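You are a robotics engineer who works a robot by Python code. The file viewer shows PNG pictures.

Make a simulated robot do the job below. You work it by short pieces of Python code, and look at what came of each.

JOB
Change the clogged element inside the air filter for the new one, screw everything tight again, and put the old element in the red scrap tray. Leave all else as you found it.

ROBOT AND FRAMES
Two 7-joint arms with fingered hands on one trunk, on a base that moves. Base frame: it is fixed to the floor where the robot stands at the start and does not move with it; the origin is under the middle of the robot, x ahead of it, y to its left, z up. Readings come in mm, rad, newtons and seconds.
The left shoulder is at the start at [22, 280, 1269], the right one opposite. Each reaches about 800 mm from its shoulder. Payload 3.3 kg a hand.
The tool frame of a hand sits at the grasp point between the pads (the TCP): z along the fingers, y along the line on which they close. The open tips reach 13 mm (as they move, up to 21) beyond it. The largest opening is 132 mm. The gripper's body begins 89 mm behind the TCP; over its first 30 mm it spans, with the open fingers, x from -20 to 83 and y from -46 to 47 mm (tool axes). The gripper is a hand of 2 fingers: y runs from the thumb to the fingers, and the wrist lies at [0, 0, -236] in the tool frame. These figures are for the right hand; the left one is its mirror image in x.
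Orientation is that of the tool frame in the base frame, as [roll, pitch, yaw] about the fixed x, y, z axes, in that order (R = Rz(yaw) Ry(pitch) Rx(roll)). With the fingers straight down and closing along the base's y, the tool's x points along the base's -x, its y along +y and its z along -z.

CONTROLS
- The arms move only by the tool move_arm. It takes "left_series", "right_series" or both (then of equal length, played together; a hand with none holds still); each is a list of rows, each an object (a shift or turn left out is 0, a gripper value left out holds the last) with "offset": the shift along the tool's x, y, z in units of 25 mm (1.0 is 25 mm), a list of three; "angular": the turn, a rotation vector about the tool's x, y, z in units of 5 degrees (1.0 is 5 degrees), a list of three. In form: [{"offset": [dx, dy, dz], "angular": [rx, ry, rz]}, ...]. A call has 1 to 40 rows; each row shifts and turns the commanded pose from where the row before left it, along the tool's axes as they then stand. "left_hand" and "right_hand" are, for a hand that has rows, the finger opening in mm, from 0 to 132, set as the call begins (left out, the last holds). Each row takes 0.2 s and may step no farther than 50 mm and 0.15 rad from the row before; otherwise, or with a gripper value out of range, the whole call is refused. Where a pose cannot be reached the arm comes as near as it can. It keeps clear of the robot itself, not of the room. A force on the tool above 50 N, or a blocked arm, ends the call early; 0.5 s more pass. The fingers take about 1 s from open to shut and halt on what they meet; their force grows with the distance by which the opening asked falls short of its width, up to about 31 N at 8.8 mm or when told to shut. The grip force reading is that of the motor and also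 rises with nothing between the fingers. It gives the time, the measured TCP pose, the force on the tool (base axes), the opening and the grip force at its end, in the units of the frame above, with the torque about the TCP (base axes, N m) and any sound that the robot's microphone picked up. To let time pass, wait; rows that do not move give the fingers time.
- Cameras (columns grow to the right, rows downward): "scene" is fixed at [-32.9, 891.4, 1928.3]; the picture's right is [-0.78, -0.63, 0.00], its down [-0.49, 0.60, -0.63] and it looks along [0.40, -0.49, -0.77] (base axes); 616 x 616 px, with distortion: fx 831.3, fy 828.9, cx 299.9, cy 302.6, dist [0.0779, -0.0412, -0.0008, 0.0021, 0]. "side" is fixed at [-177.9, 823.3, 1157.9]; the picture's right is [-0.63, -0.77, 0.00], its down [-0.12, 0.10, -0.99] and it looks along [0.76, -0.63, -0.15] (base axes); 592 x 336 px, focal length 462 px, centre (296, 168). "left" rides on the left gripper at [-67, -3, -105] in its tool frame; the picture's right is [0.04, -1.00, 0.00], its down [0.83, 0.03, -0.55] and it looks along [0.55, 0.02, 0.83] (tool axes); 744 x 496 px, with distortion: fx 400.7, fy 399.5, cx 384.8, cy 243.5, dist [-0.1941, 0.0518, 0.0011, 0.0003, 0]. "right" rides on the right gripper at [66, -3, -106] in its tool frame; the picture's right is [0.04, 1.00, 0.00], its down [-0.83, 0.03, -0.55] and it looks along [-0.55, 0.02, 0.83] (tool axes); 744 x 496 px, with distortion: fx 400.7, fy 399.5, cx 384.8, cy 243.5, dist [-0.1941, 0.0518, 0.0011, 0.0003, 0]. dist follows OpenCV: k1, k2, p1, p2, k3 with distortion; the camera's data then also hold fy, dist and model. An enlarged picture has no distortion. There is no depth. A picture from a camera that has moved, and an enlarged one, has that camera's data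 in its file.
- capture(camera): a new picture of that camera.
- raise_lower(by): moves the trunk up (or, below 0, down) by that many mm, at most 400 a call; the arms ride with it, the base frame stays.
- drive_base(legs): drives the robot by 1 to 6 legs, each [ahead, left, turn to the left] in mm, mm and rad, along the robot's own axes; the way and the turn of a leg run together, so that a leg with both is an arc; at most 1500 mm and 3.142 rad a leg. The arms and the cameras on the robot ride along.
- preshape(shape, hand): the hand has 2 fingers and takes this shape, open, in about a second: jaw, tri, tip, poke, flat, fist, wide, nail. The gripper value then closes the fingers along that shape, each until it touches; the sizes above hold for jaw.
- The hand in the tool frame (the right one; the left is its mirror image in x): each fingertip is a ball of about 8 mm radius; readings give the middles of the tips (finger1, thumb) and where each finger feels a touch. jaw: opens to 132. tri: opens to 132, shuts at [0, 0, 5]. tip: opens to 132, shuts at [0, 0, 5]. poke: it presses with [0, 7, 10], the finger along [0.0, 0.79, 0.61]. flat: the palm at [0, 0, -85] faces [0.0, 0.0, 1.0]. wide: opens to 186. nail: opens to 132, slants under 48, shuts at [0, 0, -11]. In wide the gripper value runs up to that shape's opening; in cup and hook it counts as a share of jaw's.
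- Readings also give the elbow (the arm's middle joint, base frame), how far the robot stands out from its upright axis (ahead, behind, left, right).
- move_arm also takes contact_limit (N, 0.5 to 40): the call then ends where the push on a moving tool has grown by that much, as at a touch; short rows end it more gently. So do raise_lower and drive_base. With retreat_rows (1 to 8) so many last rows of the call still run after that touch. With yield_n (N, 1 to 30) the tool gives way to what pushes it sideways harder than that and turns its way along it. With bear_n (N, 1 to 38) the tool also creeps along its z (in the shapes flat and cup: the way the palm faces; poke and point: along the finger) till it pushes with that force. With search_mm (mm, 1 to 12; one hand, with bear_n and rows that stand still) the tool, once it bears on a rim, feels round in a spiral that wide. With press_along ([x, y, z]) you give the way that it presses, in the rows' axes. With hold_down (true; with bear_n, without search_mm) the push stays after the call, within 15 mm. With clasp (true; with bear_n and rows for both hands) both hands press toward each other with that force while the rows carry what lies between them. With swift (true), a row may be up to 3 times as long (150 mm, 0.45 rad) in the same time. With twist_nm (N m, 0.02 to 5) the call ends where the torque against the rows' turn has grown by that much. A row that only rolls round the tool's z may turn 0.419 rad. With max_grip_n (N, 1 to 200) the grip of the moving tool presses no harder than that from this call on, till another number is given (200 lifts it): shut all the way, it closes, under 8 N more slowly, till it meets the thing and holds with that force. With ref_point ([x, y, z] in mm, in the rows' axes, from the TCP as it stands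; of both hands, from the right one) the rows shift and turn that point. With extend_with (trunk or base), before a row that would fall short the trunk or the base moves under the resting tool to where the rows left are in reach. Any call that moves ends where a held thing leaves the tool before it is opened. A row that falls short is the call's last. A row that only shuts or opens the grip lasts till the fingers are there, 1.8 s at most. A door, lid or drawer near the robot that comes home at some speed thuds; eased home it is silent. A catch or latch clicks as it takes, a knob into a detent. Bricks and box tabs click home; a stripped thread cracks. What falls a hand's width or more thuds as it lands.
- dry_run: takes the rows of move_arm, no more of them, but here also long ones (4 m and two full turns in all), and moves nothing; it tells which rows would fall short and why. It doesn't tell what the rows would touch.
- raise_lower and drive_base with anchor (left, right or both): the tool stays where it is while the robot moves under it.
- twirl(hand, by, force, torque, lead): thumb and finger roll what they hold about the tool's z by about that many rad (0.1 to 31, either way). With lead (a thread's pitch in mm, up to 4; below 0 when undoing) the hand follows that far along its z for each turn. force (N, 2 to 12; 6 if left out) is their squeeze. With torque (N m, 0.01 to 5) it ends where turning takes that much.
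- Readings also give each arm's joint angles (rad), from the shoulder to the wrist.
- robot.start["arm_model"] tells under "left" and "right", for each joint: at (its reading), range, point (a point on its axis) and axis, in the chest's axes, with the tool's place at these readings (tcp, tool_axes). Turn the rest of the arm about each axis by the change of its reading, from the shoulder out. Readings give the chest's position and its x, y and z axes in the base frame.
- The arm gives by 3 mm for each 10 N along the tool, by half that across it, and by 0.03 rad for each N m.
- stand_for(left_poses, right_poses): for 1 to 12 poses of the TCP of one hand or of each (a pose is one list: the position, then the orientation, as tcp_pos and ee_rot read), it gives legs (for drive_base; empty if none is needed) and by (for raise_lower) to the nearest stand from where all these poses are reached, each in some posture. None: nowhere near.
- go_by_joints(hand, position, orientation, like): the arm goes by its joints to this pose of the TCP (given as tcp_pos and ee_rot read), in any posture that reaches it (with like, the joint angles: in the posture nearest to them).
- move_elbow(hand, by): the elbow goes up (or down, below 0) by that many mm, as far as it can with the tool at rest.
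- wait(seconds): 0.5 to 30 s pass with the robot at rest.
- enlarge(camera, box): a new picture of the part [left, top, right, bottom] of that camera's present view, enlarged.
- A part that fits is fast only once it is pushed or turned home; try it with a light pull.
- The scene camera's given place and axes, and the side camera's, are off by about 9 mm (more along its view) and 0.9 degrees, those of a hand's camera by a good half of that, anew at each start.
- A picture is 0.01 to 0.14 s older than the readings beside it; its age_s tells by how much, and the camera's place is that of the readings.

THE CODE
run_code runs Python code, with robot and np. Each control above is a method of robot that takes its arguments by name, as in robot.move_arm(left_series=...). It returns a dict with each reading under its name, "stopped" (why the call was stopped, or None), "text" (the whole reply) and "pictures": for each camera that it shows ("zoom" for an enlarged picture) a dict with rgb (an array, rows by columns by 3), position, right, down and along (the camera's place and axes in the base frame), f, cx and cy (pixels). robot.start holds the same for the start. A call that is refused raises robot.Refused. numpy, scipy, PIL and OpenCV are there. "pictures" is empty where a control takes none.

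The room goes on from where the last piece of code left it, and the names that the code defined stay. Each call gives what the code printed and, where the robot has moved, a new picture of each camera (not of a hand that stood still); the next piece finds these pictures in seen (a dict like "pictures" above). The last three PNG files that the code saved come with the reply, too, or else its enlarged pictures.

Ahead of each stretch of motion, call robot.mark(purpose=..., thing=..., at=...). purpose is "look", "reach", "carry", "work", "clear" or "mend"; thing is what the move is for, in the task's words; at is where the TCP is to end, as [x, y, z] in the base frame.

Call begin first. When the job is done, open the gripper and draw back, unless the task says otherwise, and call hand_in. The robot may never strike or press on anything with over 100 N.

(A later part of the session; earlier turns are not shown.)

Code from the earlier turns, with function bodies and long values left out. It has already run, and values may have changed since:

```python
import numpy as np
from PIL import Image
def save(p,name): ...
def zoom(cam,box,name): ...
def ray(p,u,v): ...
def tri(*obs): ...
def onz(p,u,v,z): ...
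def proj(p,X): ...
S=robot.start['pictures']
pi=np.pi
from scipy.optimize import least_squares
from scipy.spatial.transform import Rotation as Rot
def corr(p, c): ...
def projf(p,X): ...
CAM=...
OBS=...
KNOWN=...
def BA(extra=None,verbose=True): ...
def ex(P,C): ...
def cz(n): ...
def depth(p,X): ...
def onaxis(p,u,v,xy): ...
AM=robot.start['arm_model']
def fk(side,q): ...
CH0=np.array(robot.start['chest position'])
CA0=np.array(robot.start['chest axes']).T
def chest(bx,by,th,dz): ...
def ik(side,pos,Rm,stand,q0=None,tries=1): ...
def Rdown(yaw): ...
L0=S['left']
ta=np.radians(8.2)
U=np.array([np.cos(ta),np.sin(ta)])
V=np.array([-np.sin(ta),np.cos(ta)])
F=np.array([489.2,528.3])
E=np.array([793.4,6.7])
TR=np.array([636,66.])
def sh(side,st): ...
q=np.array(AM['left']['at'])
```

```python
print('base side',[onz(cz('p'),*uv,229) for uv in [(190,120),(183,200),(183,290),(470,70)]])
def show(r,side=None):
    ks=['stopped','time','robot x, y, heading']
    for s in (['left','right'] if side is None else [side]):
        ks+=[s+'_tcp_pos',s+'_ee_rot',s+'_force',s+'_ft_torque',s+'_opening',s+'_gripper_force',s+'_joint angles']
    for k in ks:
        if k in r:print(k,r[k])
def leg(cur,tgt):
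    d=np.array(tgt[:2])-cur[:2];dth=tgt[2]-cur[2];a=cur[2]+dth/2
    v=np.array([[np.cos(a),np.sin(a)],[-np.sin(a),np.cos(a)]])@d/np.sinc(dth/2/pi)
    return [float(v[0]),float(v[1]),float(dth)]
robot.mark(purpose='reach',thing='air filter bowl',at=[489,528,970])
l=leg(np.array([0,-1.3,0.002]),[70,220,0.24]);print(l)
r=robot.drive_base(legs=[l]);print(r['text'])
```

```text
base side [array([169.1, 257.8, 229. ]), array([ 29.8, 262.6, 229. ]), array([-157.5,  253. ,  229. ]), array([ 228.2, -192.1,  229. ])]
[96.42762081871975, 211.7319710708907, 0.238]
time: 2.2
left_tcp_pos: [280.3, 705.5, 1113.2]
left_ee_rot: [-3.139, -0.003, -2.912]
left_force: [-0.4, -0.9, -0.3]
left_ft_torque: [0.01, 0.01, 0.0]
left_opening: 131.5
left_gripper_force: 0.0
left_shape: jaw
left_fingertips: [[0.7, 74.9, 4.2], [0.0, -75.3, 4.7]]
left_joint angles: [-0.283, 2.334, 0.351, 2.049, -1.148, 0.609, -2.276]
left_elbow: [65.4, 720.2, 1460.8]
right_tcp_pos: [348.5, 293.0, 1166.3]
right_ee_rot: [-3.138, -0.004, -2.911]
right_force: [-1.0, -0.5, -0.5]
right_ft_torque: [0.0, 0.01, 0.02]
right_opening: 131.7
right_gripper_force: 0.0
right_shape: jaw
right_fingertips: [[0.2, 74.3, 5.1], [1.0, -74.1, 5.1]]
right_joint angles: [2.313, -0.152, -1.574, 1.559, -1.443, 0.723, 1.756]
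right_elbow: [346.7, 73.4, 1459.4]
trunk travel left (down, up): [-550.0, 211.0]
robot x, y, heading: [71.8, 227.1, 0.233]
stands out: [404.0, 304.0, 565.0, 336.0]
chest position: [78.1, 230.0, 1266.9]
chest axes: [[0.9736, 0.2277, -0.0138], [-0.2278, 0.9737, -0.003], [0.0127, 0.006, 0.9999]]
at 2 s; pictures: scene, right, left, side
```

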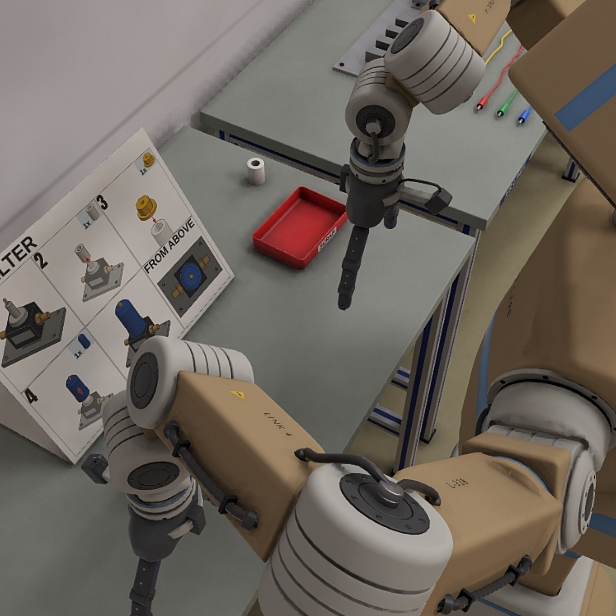

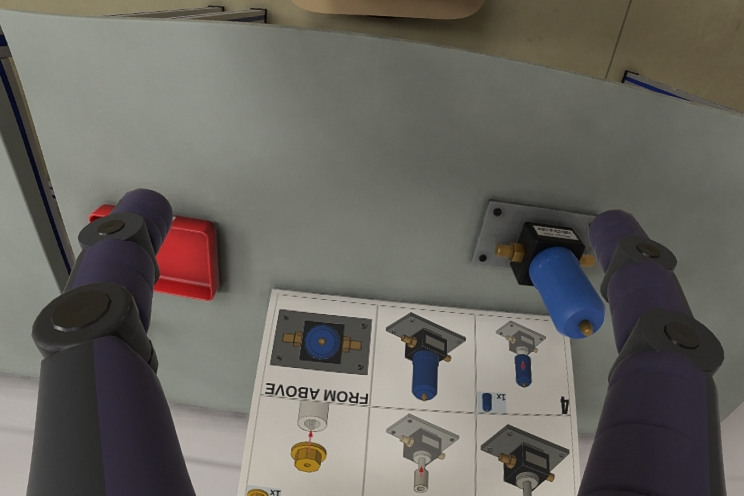

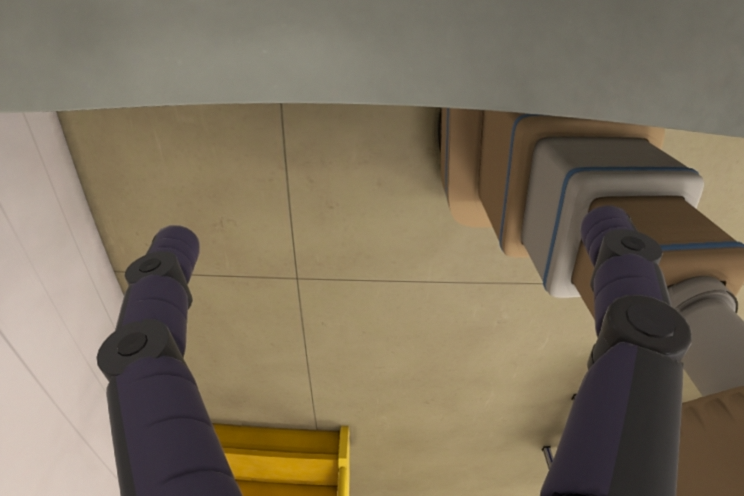

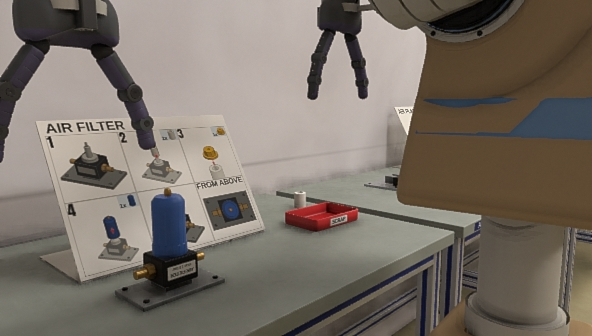

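```python
zoom('right',[450,190,675,340],'r1');CAM['r1']='right'
zoom('right',[260,280,590,496],'r1b');CAM['r1b']='right'
zoom('side',[100,40,380,190],'s1');CAM['s1']='side'
T1={k:r[k] for k in r if k!='pictures'}
```

```text
at 2 s; pictures: r1.png, r1b.png, s1.png
```

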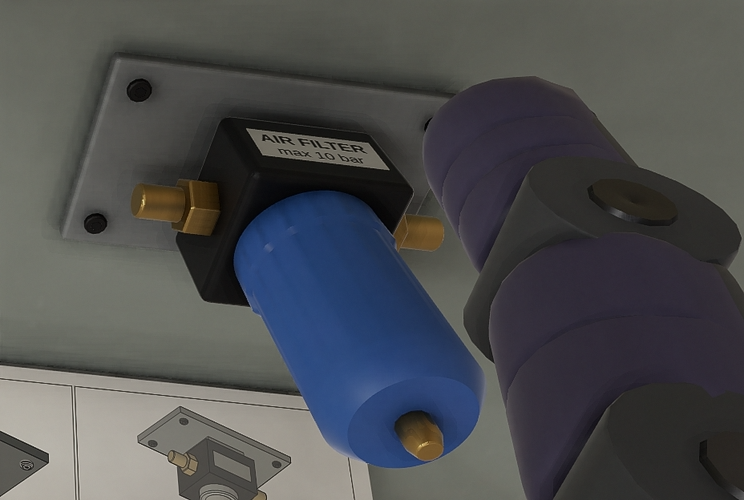

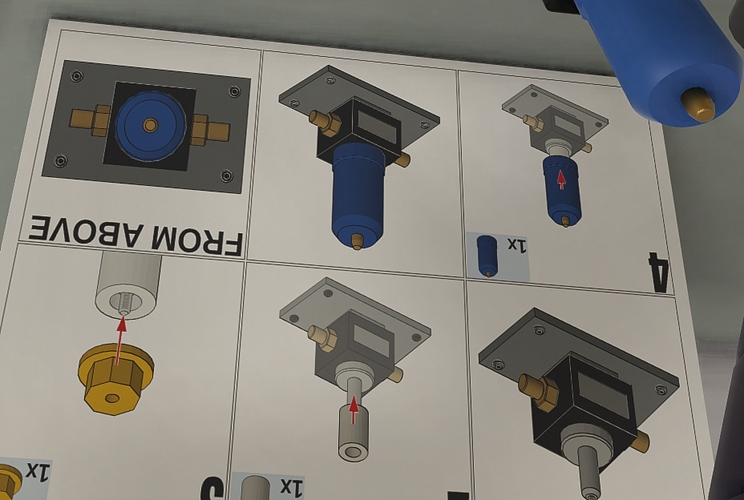

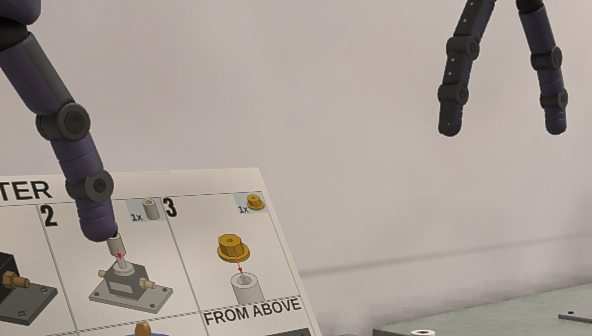

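```python
l=leg(np.array(r['robot x, y, heading']),[140,352,0.405]);print(l)
r=robot.drive_base(legs=[l]);show(r)
```

```text
[104.05828262326119, 97.32997398855275, 0.17200000000000001]
stopped None
time 4.0
robot x, y, heading [141.1, 353.2, 0.405]
left_tcp_pos [263.4, 860.8, 1112.6]
left_ee_rot [-3.138, -0.004, -2.737]
left_force [-0.4, 0.1, -0.3]
left_ft_torque [0.0, 0.04, 0.01]
left_opening 131.5
left_gripper_force 0.1
left_joint angles [-0.284, 2.335, 0.349, 2.046, -1.148, 0.609, -2.278]
right_tcp_pos [402.2, 466.4, 1167.0]
right_ee_rot [-3.136, -0.004, -2.738]
right_force [0.4, 0.6, 0.1]
right_ft_torque [0.0, -0.05, 0.02]
right_opening 131.7
right_gripper_force 0.1
right_joint angles [2.313, -0.152, -1.576, 1.559, -1.443, 0.723, 1.756]
at 4 s; pictures: scene, right, left, side
```

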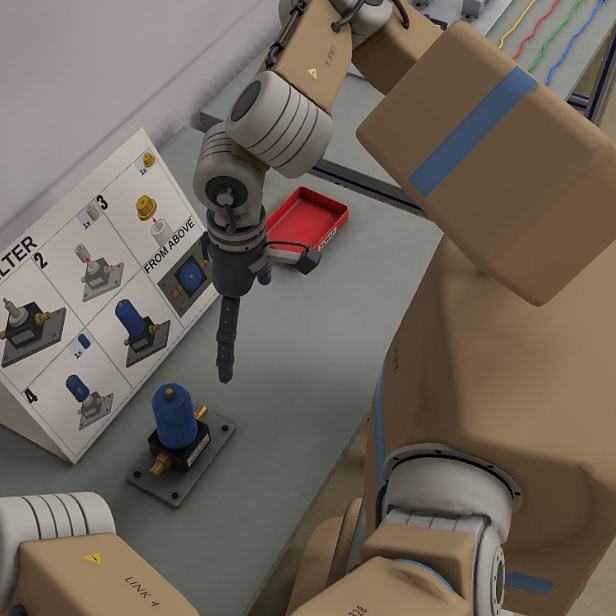

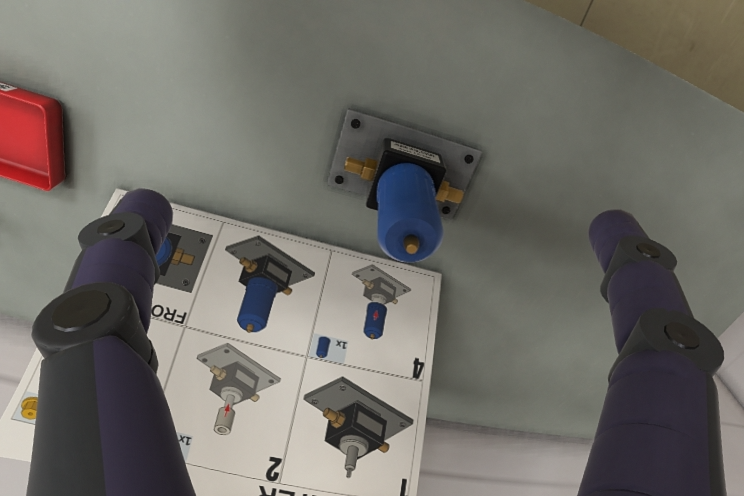

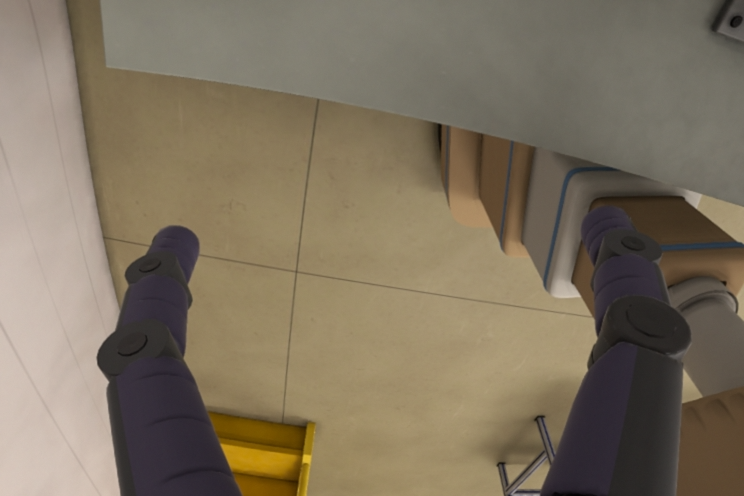

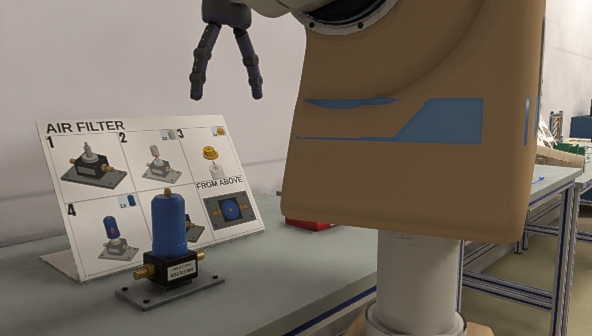

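```python
T2={k:r[k] for k in r if k!='pictures'}
zoom('right',[290,100,530,270],'r2');CAM['r2']='right'
zoom('side',[175,55,275,112],'s2');CAM['s2']='side'
zoom('scene',[195,330,255,390],'c2');CAM['c2']='scene'
```

```text
at 4 s; pictures: r2.png, s2.png, c2.png
```

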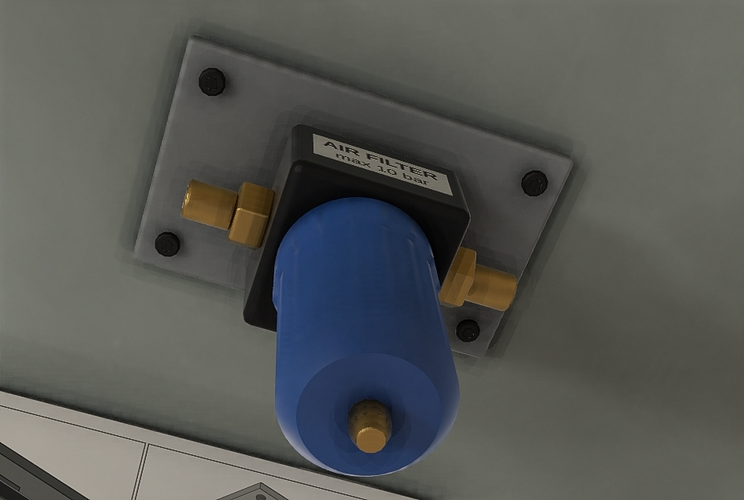

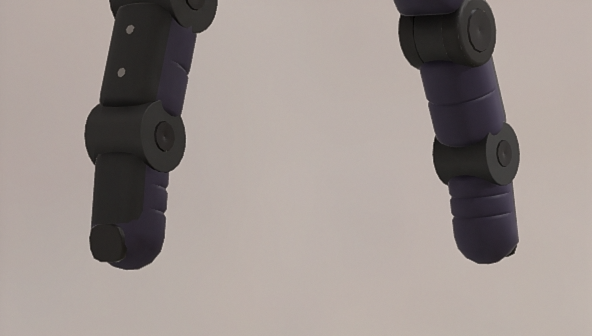

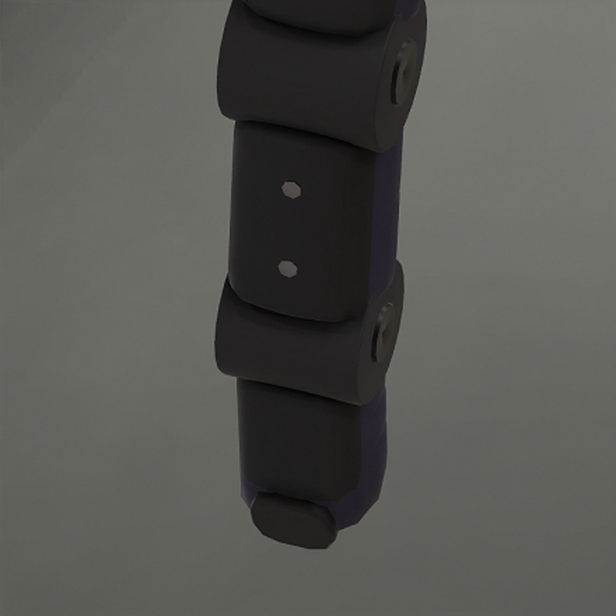

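```python
def pose(r,s):return np.array(r[s+'_tcp_pos'],float),Rot.from_euler('xyz',r[s+'_ee_rot']).as_matrix()
def tips(r,s):
    p,Rm=pose(r,s);return [p+Rm@np.array(t) for t in r[s+'_fingertips']]
OBS['nip']+=[('r1',427,451,2),('r2',371,440,1.5)]
OBS['btop']+=[('r1',413,422,2.5),('r2',369,412,2.5)]
OBS['s3']+=[('r1',139,90,1.5),('r2',212,82,1.5)]
OBS['s4']=[('h',324,348,3),('r1',95,224,1.5),('r2',167,244,1.5)]
OBS['s2']+=[('r2',535,184,1.5)]
OBS['s1']+=[('r2',468,331,1.5)]
t=tips(T2,'right');KNOWN['R2+']=(t[0],1.2);KNOWN['R2-']=(t[1],1.2)
OBS['R2+']=[('s2',131,236,3),('c2',309,470,10)];OBS['R2-']=[('s2',484,232,3)]
t=tips(T1,'right');KNOWN['R1+']=(t[0],1.2);KNOWN['R1-']=(t[1],1.2);KNOWN['L1-']=(tips(T1,'left')[1],1.2)
OBS['R1+']=[('s1',450,124,1.5)];OBS['R1-']=[('s1',555,123,1.5)];OBS['L1-']=[('s1',98,223,2)]
def ex(P,C):
    return [(P['s1'][2]-P['s2'][2])/.3,(P['s3'][2]-P['s2'][2])/.3,(P['s4'][2]-P['s2'][2])/.3,(P['nip'][0]-P['btop'][0])/.3,(P['nip'][1]-P['btop'][1])/.3,
            (P['t1'][2]-P['t2'][2])/1,(P['t1'][2]-P['t3'][2])/1,(P['t1'][2]-P['t4'][2])/1,(P['p1'][2]-P['p2'][2])/.3]+list(((P['s1']+P['s3'])/2-P['btop'])[:2]/.5)+list(((P['s2']+P['s4'])/2-P['btop'])[:2]/.5)
C,P=BA(ex)
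from PIL import ImageDraw
def overlay(p,items,name):
    im=Image.fromarray(p['rgb']);d=ImageDraw.Draw(im)
    for pts,col in items:
        uv=[tuple(projf(p,x)) for x in pts]
        if len(uv)==1:
            u,v=uv[0];d.line([(u-5,v),(u+5,v)],fill=col);d.line([(u,v-5),(u,v+5)],fill=col)
        else:d.line(uv,fill=col)
    im.save(name+'.png')
def circ(c,rad,n=(0,0,1)):
    n=np.array(n,float);n/=np.linalg.norm(n);a=np.cross(n,[1,0.01,0]);a/=np.linalg.norm(a);b=np.cross(n,a)
    return [np.array(c)+rad*(np.cos(t)*a+np.sin(t)*b) for t in np.linspace(0,2*pi,49)]
for s in ('right','left'):
    p=corr(seen[s],C[s]);overlay(p,[(circ(t,8.3,t-p['position']),'yellow') for t in tips(T2,s)],'ov_'+s)
```

```text
cost 23.137660474151897
scene [-6.  -1.  -1.6] [0.47 0.1  0.4 ]
side [11.2  4.2 -8.2] [ 0.22 -0.33  0.07]
right [-0.6  2.5  9. ] [ 0.35  0.29 -0.35]
left [-0. -0. -0.] [ 0. -0.  0.]
el [791.3  10.8 894.5] [2.9 2.3 2.3]
nip [ 488.3  529.7 1017.1] [1.7 1.2 1.4]
btop [ 488.2  529.7 1004.7] [1.7 1.2 1.5]
s1 [511.8 596.8 862.1] [1.9 1.3 1.8]
s2 [446.5 587.3 862. ] [1.8 1.2 1.7]
s3 [464.6 462.3 861.9] [1.7 1.3 1.7]
t1 [678.5 150.  881.7] [2.7 2.2 2. ]
t2 [694.6  -3.7 881.4] [2.9 2.5 2.1]
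t3 [576.5 141.1 881.6] [2.7 2.3 2.1]
t4 [592.4 -13.6 881.6] [2.9 2.5 2.2]
L+ [ 310.8  494.1 1108.3] [1.1 0.9 0.9]
L- [ 312.9  344.4 1109. ] [1.3 1.2 0.9]
R+ [ 284.    75.9 1161. ] [1.  1.2 0.9]
R- [ 283.8  -72.  1161.8] [1.2 1.4 1.1]
p1 [ 880.8 -379.   861.7] [4.4 4.6 2.9]
p2 [ 672.8 -409.8  861.7] [3.6 4.5 2.9]
vA [ 780.1 -436.   910.3] [4.3 5.3 3.4]
vD [ 801.  -579.2  909.4] [4.8 6.3 3.7]
s4 [529.9 471.7 862. ] [1.9 1.4 1.8]
R2+ [ 372.   533.2 1160.5] [1.  0.8 0.7]
R2- [ 430.2  397.6 1162.3] [1.1 0.9 0.8]
R1+ [ 331.1  365.1 1161.4] [1.1 1.  0.8]
R1- [ 364.8  220.9 1162.5] [1.1 1.1 0.9]
L1- [ 297.6  632.4 1109.6] [1.2 0.9 0.9]
at 4 s; pictures: ov_right.png, ov_left.png
```

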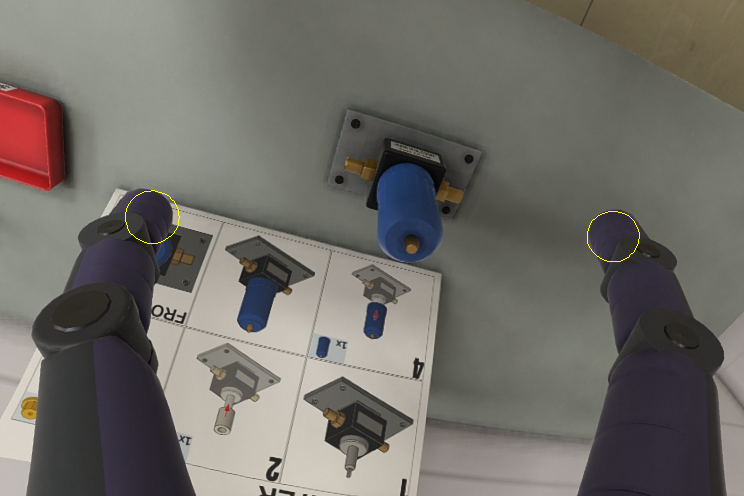

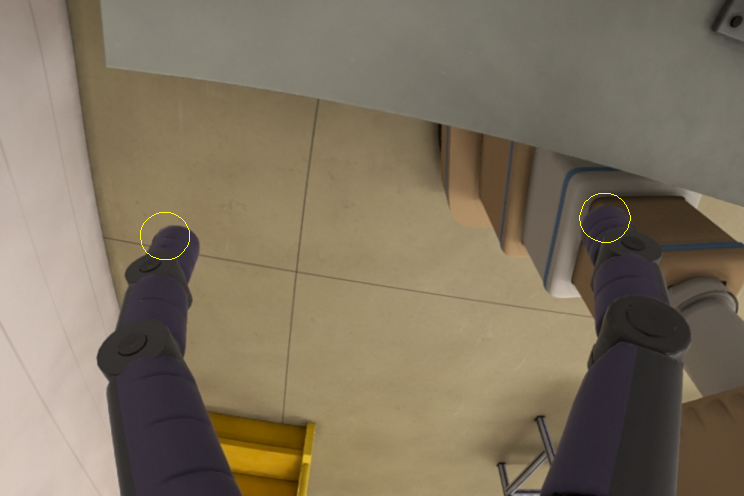

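```python
zoom('left',[116,205,236,285],'lf1');zoom('left',[546,185,666,265],'lf2');CAM['lf1']=CAM['lf2']='left'
F=P['btop'][:2].copy();E=P['el'][:2].copy();TR=((P['t1']+P['t2']+P['t3']+P['t4'])/4)[:2]
def Rtilt(head,tilt):
    # fingers lean by tilt toward the heading; tool x points back against the heading
    return Rot.from_euler('z',head).as_matrix()@Rot.from_euler('y',-tilt).as_matrix()@Rdown(pi)
print(Rtilt(0,.5).round(2))
for dz in (0,-80):
    st=(141.1,353.2,0.405,dz);print('dz',dz)
    q=T2['left_joint angles']
    for a in np.linspace(0,1,5):
        e,q=ik('left',np.array([263,861,1112])*(1-a)+a*np.array([*F,1060]),Rdown(pi+.405*(1-a)-.7*a),st,q)
    print('L',round(e,1),q.round(2))
    e,q=ik('left',[*F,970],Rdown(pi-.7),st,q);print('L',round(e,1),q.round(2))
    for tilt in (0.35,0.5):
        q=T2['right_joint angles']
        for nm,X,h in [('F',[*F,1030],.9),('F',[*F,950],.9),('T',[*TR,960],0.14),('T',[*TR,885],0.14),('E',[*E,880],0.0),('E',[*E,950],0.0)]:
            e,q=ik('right',X,Rtilt(h,tilt),st,q);print('R',tilt,nm,round(e,1),q.round(2))
```

```text
[[-0.88  0.    0.48]
 [ 0.    1.    0.  ]
 [-0.48  0.   -0.88]]
dz 0
L 153.3 [-1.12  2.54  1.37  2.1  -1.09  0.26 -2.66]
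L 168.8 [-1.12  2.54  1.11  2.13 -0.87  0.13 -2.71]
R 0.35 F 0.0 [ 2.03 -0.13 -1.89  1.68 -1.06  0.05  1.36]
R 0.35 F 0.0 [ 1.85 -0.18 -2.03  1.63 -0.97 -0.11  1.33]
R 0.35 T 0.0 [ 1.99  1.39 -2.12  2.18 -1.22 -0.33  1.  ]
R 0.35 T 0.0 [ 1.75  1.33 -2.23  2.06 -0.88 -0.47  0.86]
R 0.35 E 0.0 [ 1.65  1.04 -2.22  1.22 -0.74  0.01  0.67]
R 0.35 E 0.0 [ 1.86  1.09 -2.2   1.31 -0.95  0.01  0.65]
R 0.5 F 0.0 [ 2.01 -0.1  -1.89  1.85 -1.05 -0.18  1.46]
R 0.5 F 0.0 [ 1.82 -0.15 -2.04  1.79 -0.96 -0.36  1.41]
R 0.5 T 0.0 [ 1.88  1.5  -2.07  2.3  -1.13 -0.54  0.97]
R 0.5 T 0.0 [ 1.64  1.43 -2.21  2.16 -0.68 -0.67  0.73]
R 0.5 E 0.0 [ 1.6   1.16 -2.16  1.41 -0.61 -0.22  0.66]
R 0.5 E 0.0 [ 1.81  1.24 -2.1   1.52 -0.86 -0.22  0.65]
dz -80
L 153.8 [-1.06  2.54  1.54  2.06 -1.22  0.4  -2.64]
L 154.2 [-1.12  2.54  1.34  2.1  -1.06  0.25 -2.67]
R 0.35 F 0.0 [ 2.19 -0.1  -1.78  1.64 -1.14  0.25  1.32]
R 0.35 F 0.0 [ 2.02 -0.13 -1.89  1.68 -1.06  0.05  1.35]
R 0.35 T 0.0 [ 2.42  1.36 -2.24  2.24 -1.44 -0.09  1.09]
R 0.35 T 0.0 [ 2.2   1.37 -2.35  2.19 -1.18 -0.31  1.02]
R 0.35 E 0.0 [ 1.98  1.06 -2.37  1.34 -0.9   0.06  0.71]
R 0.35 E 0.0 [ 2.18  1.06 -2.36  1.34 -1.1   0.12  0.67]
R 0.5 F 0.0 [ 2.17 -0.04 -1.75  1.83 -1.14  0.02  1.44]
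R 0.5 F 0.0 [ 2.   -0.09 -1.88  1.85 -1.07 -0.19  1.46]
R 0.5 T 0.0 [ 2.44  1.47 -2.24  2.39 -1.44 -0.27  1.14]
R 0.5 T 0.0 [ 2.21  1.48 -2.4   2.31 -1.12 -0.52  0.98]
R 0.5 E 0.0 [ 2.02  1.19 -2.38  1.54 -0.8  -0.17  0.72]
R 0.5 E 0.0 [ 2.22  1.2  -2.34  1.57 -1.03 -0.11  0.72]
at 4 s; pictures: lf1.png, lf2.png
```

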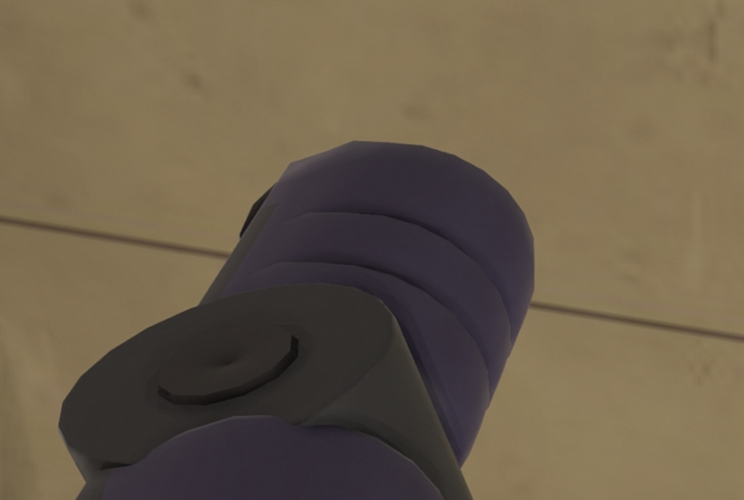

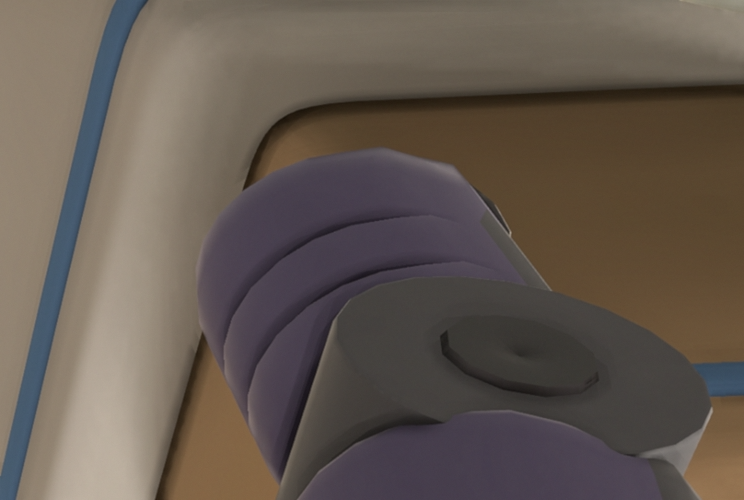

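```python
st=(141.1,353.2,0.405,0)
def rows_between(p0,R0,way,step=40,ang=0.14,n=None):
    # way: list of (pos,R); returns rows in tool axes
    rows=[];p=np.array(p0,float);Rc=R0
    for k,(p1,R1) in enumerate(way):
        p1=np.array(p1,float);rv=Rot.from_matrix(Rc.T@R1).as_rotvec()
        m=max(1,int(np.ceil(max(np.linalg.norm(p1-p)/step,np.linalg.norm(rv)/ang)-1e-9))) if n is None else n[k]
        d=(p1-p)/m
        for i in range(m):
            rows.append({'offset':list(map(float,Rc.T@d/25)),'angular':list(map(float,np.degrees(rv/m)/5))})
            Rc=Rc@Rot.from_rotvec(rv/m).as_matrix()
        p=p1
    return rows
pL,RL=pose(T2,'left')
for yaw in (pi-.5,pi+.4):
    rows=rows_between(pL,RL,[([*F,1080],Rdown(yaw)),([*F,970],Rdown(yaw))])
    print(robot.dry_run(left_series=rows)['text'])
np.random.seed(1)
for t in range(14):
    q0=np.random.uniform(*np.array(AM['left']['range']).T)
    e,q=ik('left',[*F,1070],Rdown(pi),st,q0)
    if e<1:
        _,_,pts=fk('left',q);cp,cR=chest(*st);print(q.round(2),(cp+cR@pts[3]).round())
```

```text
left hand would fall short: row 6, 7, 8, 9, 10, 11, 14 (row 6: joint 2, 5 at its end (1 is at the shoulder); short by 33.0 mm and 0.07 rad; another posture of the arm reaches the last pose; with extend_with the robot looks for a place from which the rows are in reach)
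left fingertips at the last pose, as now bent (base frame): [[523.0, 592.0, 966.0], [452.0, 461.0, 966.0]]
left hand would fall short: row 6, 7, 8, 9, 10, 11, 14 (row 6: joint 2, 5 at its end (1 is at the shoulder); short by 33.0 mm and 0.0 rad; another posture of the arm reaches the last pose; with extend_with the robot looks for a place from which the rows are in reach)
left fingertips at the last pose, as now bent (base frame): [[459.0, 595.0, 966.0], [517.0, 458.0, 966.0]]
[ 2.   -0.17 -1.8   1.23 -1.44  0.49 -2.17] [ 319.  652. 1379.]
at 4 s; pictures: scene, side
```

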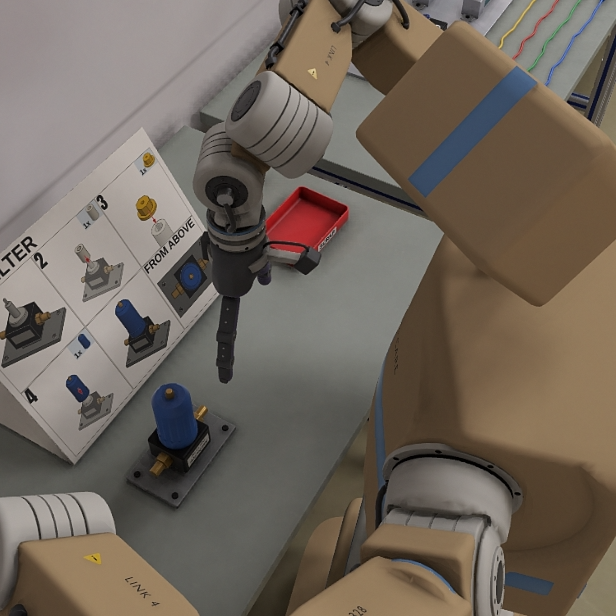

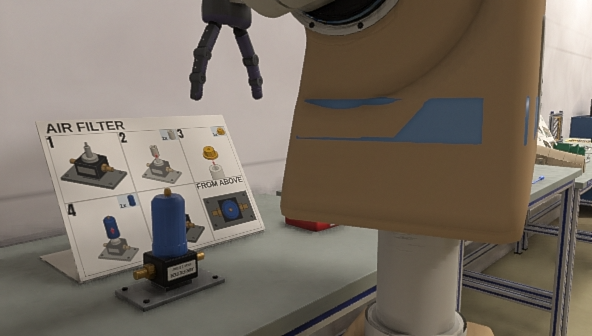

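```python
def ikq(side,pos,Rm,stand,q0,j,val):
    cp,cR=chest(*stand);pl=cR.T@(np.array(pos)-cp);Rl=cR.T@Rm
    def f(q):
        p,Rr_,_=fk(side,q);return np.r_[(p-pl),300*Rot.from_matrix(Rl.T@Rr_).as_rotvec(),300*(q[j]-val)]
    o=least_squares(f,np.array(q0,float),max_nfev=80);return np.linalg.norm(o.fun),o.x
for side,q0 in (('left',[2,-.17,-1.8,1.23,-1.44,.49,-2.17]),('right',[2,-.17,-1.8,1.23,-1.44,.49,1.5])):
  for dz in (0,-80):
    for z in (970,1070):
        print(side,'dz',dz,'z',z)
        for v in (-1.44,-1.2,-0.9,-0.6):
            e,q=ikq(side,[*F,z],Rdown(pi),(141.1,353.2,.405,dz),q0,4,v)
            _,_,pts=fk(side,q);cp,cR=chest(141.1,353.2,.405,dz);print('  ',round(e,1),q.round(2),(cp+cR@pts[3]).round())
```

```text
left dz 0 z 970
   0.0 [ 1.7  -0.16 -1.74  1.2  -1.44  0.17 -2.19] [ 338.  664. 1297.]
   0.0 [ 1.84 -0.18 -1.98  1.3  -1.2   0.36 -2.05] [ 334.  657. 1330.]
   0.0 [ 1.98 -0.23 -2.21  1.38 -0.9   0.51 -1.88] [ 327.  641. 1362.]
   0.0 [ 2.1  -0.31 -2.41  1.44 -0.6   0.6  -1.71] [ 319.  619. 1384.]
left dz 0 z 1070
   0.0 [ 2.   -0.17 -1.79  1.22 -1.44  0.49 -2.17] [ 320.  653. 1378.]
   0.0 [ 2.12 -0.18 -1.99  1.32 -1.2   0.64 -2.04] [ 309.  646. 1404.]
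   0.0 [ 2.24 -0.22 -2.18  1.4  -0.9   0.76 -1.87] [ 296.  633. 1428.]
   0.0 [ 2.34 -0.27 -2.36  1.46 -0.6   0.82 -1.7 ] [ 284.  616. 1445.]
left dz -80 z 970
   0.0 [ 1.94 -0.16 -1.78  1.24 -1.44  0.42 -2.16] [ 325.  657. 1283.]
   0.0 [ 2.07 -0.18 -1.98  1.33 -1.2   0.58 -2.03] [ 315.  650. 1310.]
   0.0 [ 2.19 -0.22 -2.18  1.41 -0.9   0.7  -1.87] [ 303.  635. 1336.]
   0.0 [ 2.3  -0.27 -2.36  1.47 -0.6   0.77 -1.7 ] [ 292.  617. 1354.]
left dz -80 z 1070
   0.0 [ 2.25 -0.24 -1.93  1.1  -1.44  0.81 -2.28] [ 293.  621. 1353.]
   0.0 [ 2.34 -0.23 -2.07  1.21 -1.2   0.92 -2.12] [ 280.  619. 1370.]
   0.0 [ 2.43 -0.24 -2.22  1.31 -0.9   1.01 -1.92] [ 266.  613. 1386.]
   0.0 [ 2.51 -0.26 -2.36  1.37 -0.6   1.06 -1.73] [ 255.  605. 1397.]
right dz 0 z 970
   0.0 [ 1.7  -0.38 -1.78  0.89 -1.44  0.25  1.67] [ 457.  329. 1293.]
   0.0 [ 1.83 -0.38 -2.03  1.04 -1.2   0.47  1.86] [ 454.  327. 1320.]
   0.0 [ 1.96 -0.41 -2.25  1.16 -0.9   0.63  2.08] [ 444.  328. 1347.]
   0.0 [ 2.06 -0.46 -2.43  1.24 -0.6   0.71  2.28] [ 429.  331. 1366.]
right dz 0 z 1070
   0.0 [ 2.02 -0.4  -1.88  0.92 -1.44  0.61  1.7 ] [ 435.  325. 1370.]
   0.0 [ 2.12 -0.39 -2.05  1.06 -1.2   0.76  1.88] [ 430.  318. 1390.]
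   0.0 [ 2.22 -0.39 -2.21  1.18 -0.9   0.87  2.09] [ 420.  313. 1410.]
   0.0 [ 2.3  -0.42 -2.36  1.26 -0.6   0.93  2.29] [ 408.  311. 1425.]
right dz -80 z 970
   0.0 [ 1.95 -0.39 -1.85  0.93 -1.44  0.53  1.71] [ 443.  325. 1276.]
   0.0 [ 2.06 -0.38 -2.04  1.07 -1.2   0.69  1.88] [ 437.  319. 1298.]
   0.0 [ 2.17 -0.39 -2.21  1.19 -0.9   0.81  2.09] [ 426.  316. 1319.]
   0.0 [ 2.26 -0.42 -2.37  1.26 -0.6   0.88  2.29] [ 413.  315. 1335.]
right dz -80 z 1070
   0.0 [ 2.26 -0.53 -2.16  0.74 -1.44  1.07  1.55] [ 386.  335. 1328.]
   0.0 [ 2.33 -0.46 -2.18  0.93 -1.2   1.09  1.79] [ 391.  320. 1347.]
   0.0 [ 2.4  -0.42 -2.26  1.07 -0.9   1.13  2.03] [ 389.  307. 1364.]
   0.0 [ 2.46 -0.41 -2.36  1.16 -0.6   1.16  2.25] [ 384.  300. 1375.]
at 4 s; pictures: none, as the robot has not moved
```

```python
cp,cR=chest(*st)
q0=np.array(T2['left_joint angles'])
for tgt in ([*F,1090],[450,620,1110]):
    e,q1=ikq('left',tgt,Rdown(pi-.8),st,[2.15,-.2,-2.05,1.34,-1.1,.68,-2.8],4,-1.1);print(e,q1.round(2))
    for a in np.linspace(0,1,9):
        p,Rm,pts=fk('left',q0*(1-a)+q1*a);print('  ',(cp+cR@p).round(),(cR@Rm)[:,2].round(2),(cp+cR@pts[3]).round())
HR=1.45;TILT=0.42
RW=np.array([*(F-180*np.array([np.cos(HR),np.sin(HR)])),1035])
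pR,RR=pose(T2,'right')
rows=rows_between(pR,RR,[(RW,Rtilt(HR,TILT))]);print(len(rows),RW)
print(robot.dry_run(right_series=rows)['text'])
rows2=rows_between(pR,RR,[(RW,Rtilt(HR,TILT)),([*F,950],Rtilt(HR,TILT)),([*F,1030],Rtilt(HR,TILT)),([*TR,980],Rtilt(.14,TILT)),([*TR,885],Rtilt(.14,TILT)),([*TR,950],Rtilt(.14,TILT)),([*E,878],Rtilt(0,TILT))],step=100,ang=.4)
print(robot.dry_run(right_series=rows2)['text'])
```

```text
4.5113665830907405e-13 [ 2.22 -0.2  -2.06  1.33 -1.1   0.75 -2.79]
   [ 260.  860. 1116.] [ 0. -0. -1.] [  49.  841. 1460.]
   [ 248.  883. 1102.] [ 0.24 -0.21 -0.95] [ -29.  871. 1396.]
   [ 276.  859. 1070.] [ 0.43 -0.43 -0.79] [ -49.  892. 1307.]
   [ 339.  793. 1052.] [ 0.48 -0.65 -0.58] [  -6.  904. 1229.]
   [ 404.  696. 1062.] [ 0.35 -0.82 -0.44] [  83.  900. 1192.]
   [ 440.  591. 1083.] [ 0.12 -0.88 -0.46] [ 185.  873. 1211.]
   [ 447.  513. 1088.] [-0.08 -0.77 -0.64] [ 265.  818. 1275.]
   [ 455.  492. 1077.] [-0.14 -0.46 -0.88] [ 304.  737. 1357.]
   [ 488.  530. 1090.] [-0. -0. -1.] [ 297.  637. 1425.]
3.7307480303848863e-13 [ 2.31  0.11 -2.1   1.62 -1.1   0.69 -2.86]
   [ 260.  860. 1116.] [ 0. -0. -1.] [  49.  841. 1460.]
   [ 242.  881. 1106.] [ 0.22 -0.18 -0.96] [ -29.  866. 1407.]
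   [ 261.  859. 1078.] [ 0.39 -0.38 -0.84] [ -56.  886. 1328.]
   [ 314.  801. 1062.] [ 0.45 -0.59 -0.67] [ -26.  902. 1256.]
   [ 371.  719. 1068.] [ 0.36 -0.75 -0.55] [  47.  908. 1219.]
   [ 406.  633. 1085.] [ 0.17 -0.81 -0.55] [ 137.  897. 1232.]
   [ 417.  575. 1091.] [-0.01 -0.71 -0.7 ] [ 214.  862. 1290.]
   [ 426.  568. 1088.] [-0.08 -0.43 -0.9 ] [ 256.  800. 1372.]
   [ 450.  620. 1110.] [-0. -0. -1.] [ 257.  717. 1452.]
9 [ 466.48799413  351.01587531 1035.        ]
every row is in reach
right fingertips at the last pose, as now bent (base frame): [[392.0, 358.0, 1031.0], [539.0, 341.0, 1031.0]]
every row is in reach
right fingertips at the last pose, as now bent (base frame): [[792.0, 82.0, 873.0], [792.0, -66.0, 872.0]]
at 4 s; pictures: scene, side
```

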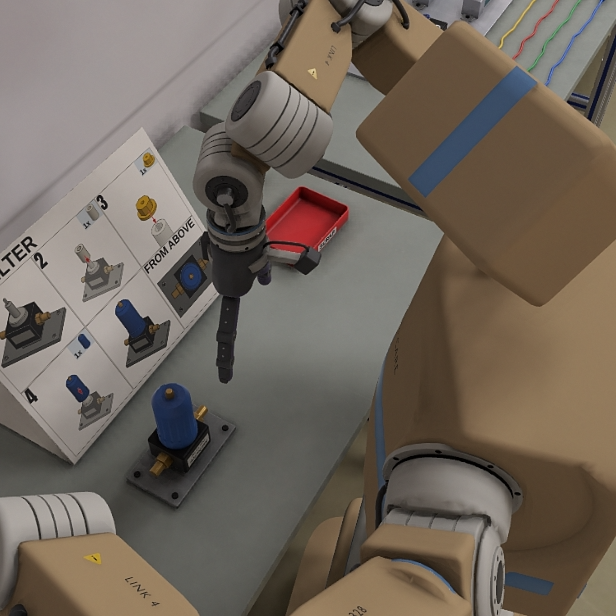

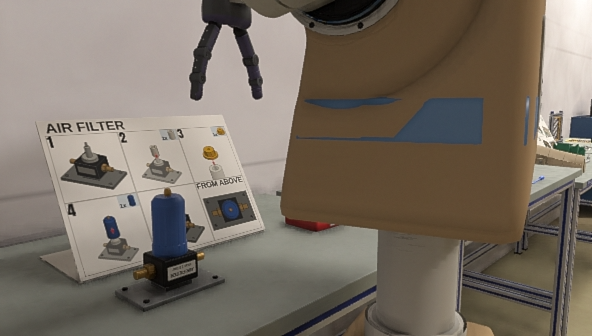

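```python
e,q1=ikq('left',[*F,1110],Rdown(pi-.8),st,[2.15,-.2,-2.05,1.34,-1.1,.68,-2.8],4,-1.1);print(q1.round(2))
for a in np.linspace(0.4,1,7):
    p,Rm,pts=fk('left',q0*(1-a)+q1*a);print('  ',[(cp+cR@(p+Rm@np.array(t))).round() for t in ([0,80,10],[0,-80,10],[-85,0,-100])])
CMD={'left':None,'right':None}
def smooth_rows(p0,R0,way,step=40,ang=0.14,n=None):return rows_between(p0,R0,way,step,ang,n)
robot.mark(purpose='reach',thing='old element (wait beside the air filter)',at=[float(x) for x in RW])
r=robot.move_arm(right_series=rows);show(r,'right')
CMD['right']=(RW,Rtilt(HR,TILT))
```

```text
[ 2.27 -0.21 -2.08  1.31 -1.1   0.81 -2.81]
   [array([341., 804., 988.]), array([ 380.,  729., 1123.]), array([ 381.,  890., 1118.])]
   [array([405., 720., 997.]), array([ 415.,  652., 1142.]), array([ 451.,  807., 1124.])]
   [array([ 448.,  636., 1018.]), array([ 429.,  566., 1160.]), array([ 504.,  707., 1150.])]
   [array([ 471.,  571., 1034.]), array([ 423.,  489., 1163.]), array([ 531.,  608., 1178.])]
   [array([ 485.,  539., 1041.]), array([ 410.,  442., 1144.]), array([ 537.,  527., 1193.])]
   [array([ 509.,  547., 1055.]), array([ 408.,  437., 1114.]), array([ 538.,  480., 1198.])]
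   [array([ 546.,  585., 1100.]), array([ 431.,  474., 1100.]), array([ 547.,  469., 1210.])]
stopped None
time 6.8
robot x, y, heading [140.9, 352.8, 0.405]
right_tcp_pos [464.1, 348.5, 1035.3]
right_ee_rot [3.136, 0.424, -1.695]
right_force [0.0, 0.5, 0.7]
right_ft_torque [-0.01, 0.01, -0.05]
right_opening 131.7
right_gripper_force 0.2
right_joint angles [2.007, 0.635, -1.824, 2.501, -1.007, -0.103, 0.822]
at 7 s; pictures: scene, right, side
```

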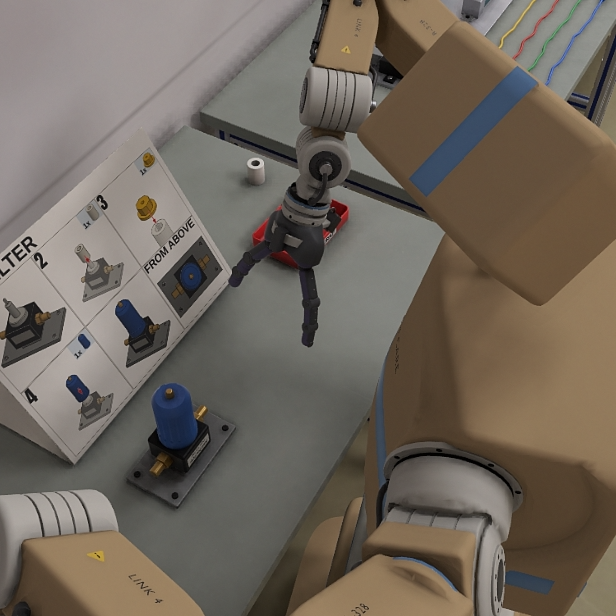

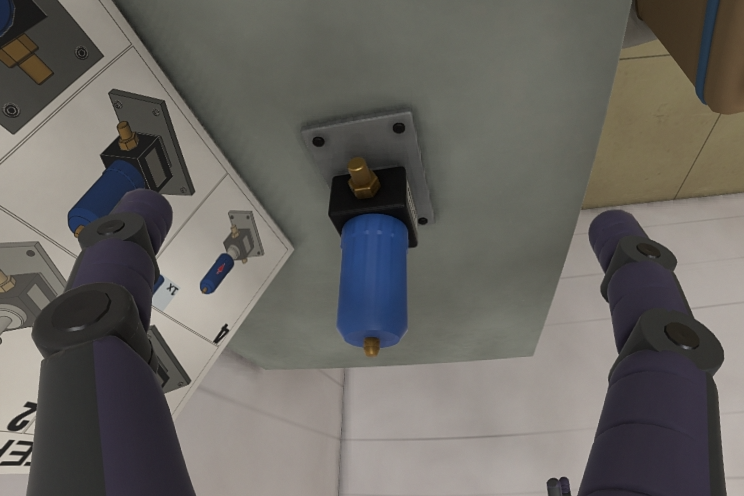

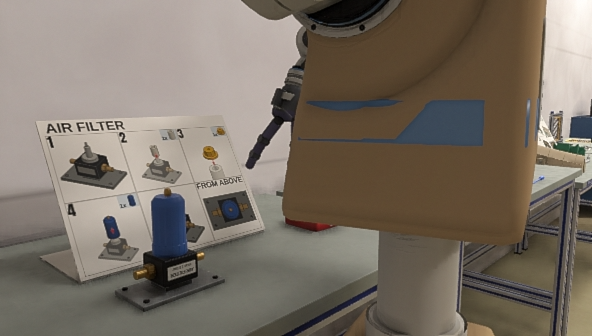

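```python
T3={k:r[k] for k in r if k!='pictures'}
zoom('right',[190,100,560,370],'r3');CAM['r3']='right'
tgt=[480,545,1122]
e,q1=ikq('left',tgt,Rdown(pi-.8),st,[2.15,-.2,-2.05,1.34,-1.1,.68,-2.8],4,-1.1);print(q1.round(2))
robot.mark(purpose='reach',thing='air filter bowl',at=[float(F[0]),float(F[1]),970])
r=robot.go_by_joints(hand='left',position=tgt,orientation=[pi,0,pi-.8],like=[float(x) for x in q1]);show(r)
T4={k:r[k] for k in r if k!='pictures'}
```

```text
[ 2.31 -0.15 -2.08  1.37 -1.1   0.82 -2.81]
Traceback (most recent call last):
  File "code22", line 7, in <module>
    r=robot.go_by_joints(hand='left',position=tgt,orientation=[pi,0,pi-.8],like=[float(x) for x in q1]);show(r)
Refused: it found no way there; nothing moved
at 7 s; pictures: scene, side, r3.png
```

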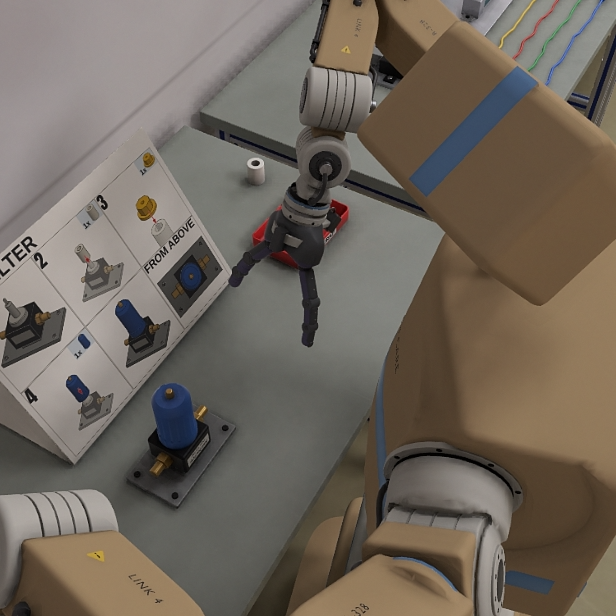

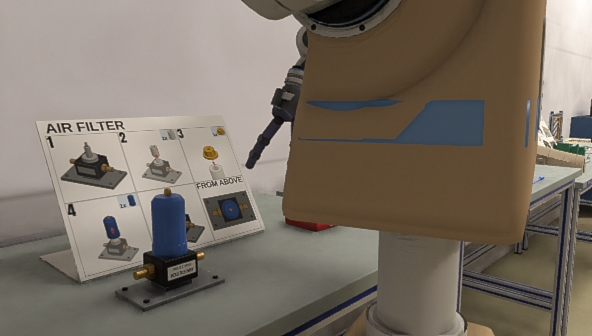

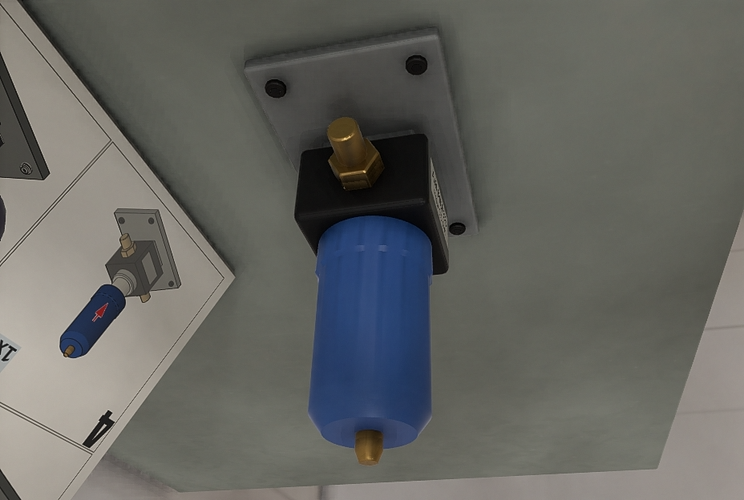

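```python
q0=np.array(r['left_joint angles']);p0=np.array(r['left_tcp_pos'])
cands=[]
for tgt in ([480,545,1122],[450,620,1110],[430,660,1090],[400,700,1100],[460,600,1080]):
  for q5 in (-1.3,-1.0,-.7):
    for yaw in (-.8,):
        e,q1=ikq('left',tgt,Rdown(pi+yaw),st,[2.15,-.2,-2.05,1.34,-1.1,.68,-2.8],4,q5)
        ps=np.array([cp+cR@fk('left',q0*(1-a)+q1*a)[0] for a in np.linspace(0,1,21)])
        d=np.array(tgt)-p0;d/=np.linalg.norm(d)
        print(tgt,q5,q1.round(2),'sink',round(min(ps[0,2],ps[-1,2])-ps[:,2].min()),'off',round(np.linalg.norm(np.cross(ps-p0,d),axis=1).max()),'min y',ps[:,1].min().round())
```

```text
[480, 545, 1122] -1.3 [ 2.22 -0.13 -1.94  1.31 -1.3   0.73 -2.92] sink 60 off 63 min y 520.0
[480, 545, 1122] -1.0 [ 2.34 -0.16 -2.14  1.4  -1.    0.85 -2.76] sink 47 off 58 min y 497.0
[480, 545, 1122] -0.7 [ 2.44 -0.19 -2.3   1.46 -0.7   0.92 -2.59] sink 37 off 76 min y 475.0
[450, 620, 1110] -1.3 [ 2.21  0.14 -1.94  1.58 -1.3   0.61 -2.94] sink 56 off 58 min y 583.0
[450, 620, 1110] -1.0 [ 2.35  0.09 -2.17  1.64 -1.    0.73 -2.82] sink 45 off 67 min y 554.0
[450, 620, 1110] -0.7 [ 2.47  0.02 -2.38  1.69 -0.7   0.8  -2.69] sink 37 off 89 min y 524.0
[430, 660, 1090] -1.3 [ 2.17  0.29 -1.95  1.71 -1.3   0.53 -2.96] sink 46 off 61 min y 618.0
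[430, 660, 1090] -1.0 [ 2.33  0.22 -2.21  1.76 -1.    0.63 -2.86] sink 35 off 71 min y 584.0
[430, 660, 1090] -0.7 [ 2.45  0.13 -2.43  1.8  -0.7   0.7  -2.75] sink 27 off 94 min y 550.0
[400, 700, 1100] -1.3 [ 2.24  0.44 -2.    1.84 -1.3   0.54 -3.01] sink 50 off 61 min y 650.0
[400, 700, 1100] -1.0 [ 2.41  0.36 -2.28  1.88 -1.    0.63 -2.92] sink 42 off 73 min y 613.0
[400, 700, 1100] -0.7 [ 2.54  0.24 -2.51  1.91 -0.7   0.69 -2.83] sink 36 off 96 min y 575.0
[460, 600, 1080] -1.3 [ 2.11  0.08 -1.91  1.54 -1.3   0.54 -2.91] sink 41 off 65 min y 568.0
[460, 600, 1080] -1.0 [ 2.26  0.03 -2.14  1.61 -1.    0.66 -2.78] sink 27 off 65 min y 540.0
[460, 600, 1080] -0.7 [ 2.38 -0.04 -2.35  1.66 -0.7   0.73 -2.64] sink 17 off 88 min y 508.0
at 7 s; pictures: none, as the robot has not moved
```

```python
tgt=[455,610,1095]
e,q1=ikq('left',tgt,Rdown(pi-.8),st,[2.15,-.2,-2.05,1.34,-1.1,.68,-2.8],4,-.95);print(q1.round(2))
dm=1e9
for a in np.linspace(0,1,31):
    p,Rm,pts=fk('left',q0*(1-a)+q1*a)
    for t in ([0,80,10],[0,-80,10]):
        X=cp+cR@(p+Rm@np.array(t));dm=min(dm,np.hypot(max(0,np.linalg.norm(X[:2]-F)-28),max(0,X[2]-1018)))
print('clearance',dm)
if dm>20:
    r=robot.go_by_joints(hand='left',position=tgt,orientation=[pi,0,pi-.8],like=[float(x) for x in q1]);show(r)
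    T4={k:r[k] for k in r if k!='pictures'}
```

```text
[ 2.33  0.05 -2.19  1.64 -0.95  0.71 -2.78]
clearance 36.06974558273157
Traceback (most recent call last):
  File "code24", line 11, in <module>
    r=robot.go_by_joints(hand='left',position=tgt,orientation=[pi,0,pi-.8],like=[float(x) for x in q1]);show(r)
Refused: it found no way there; nothing moved
at 7 s; pictures: scene, side
```

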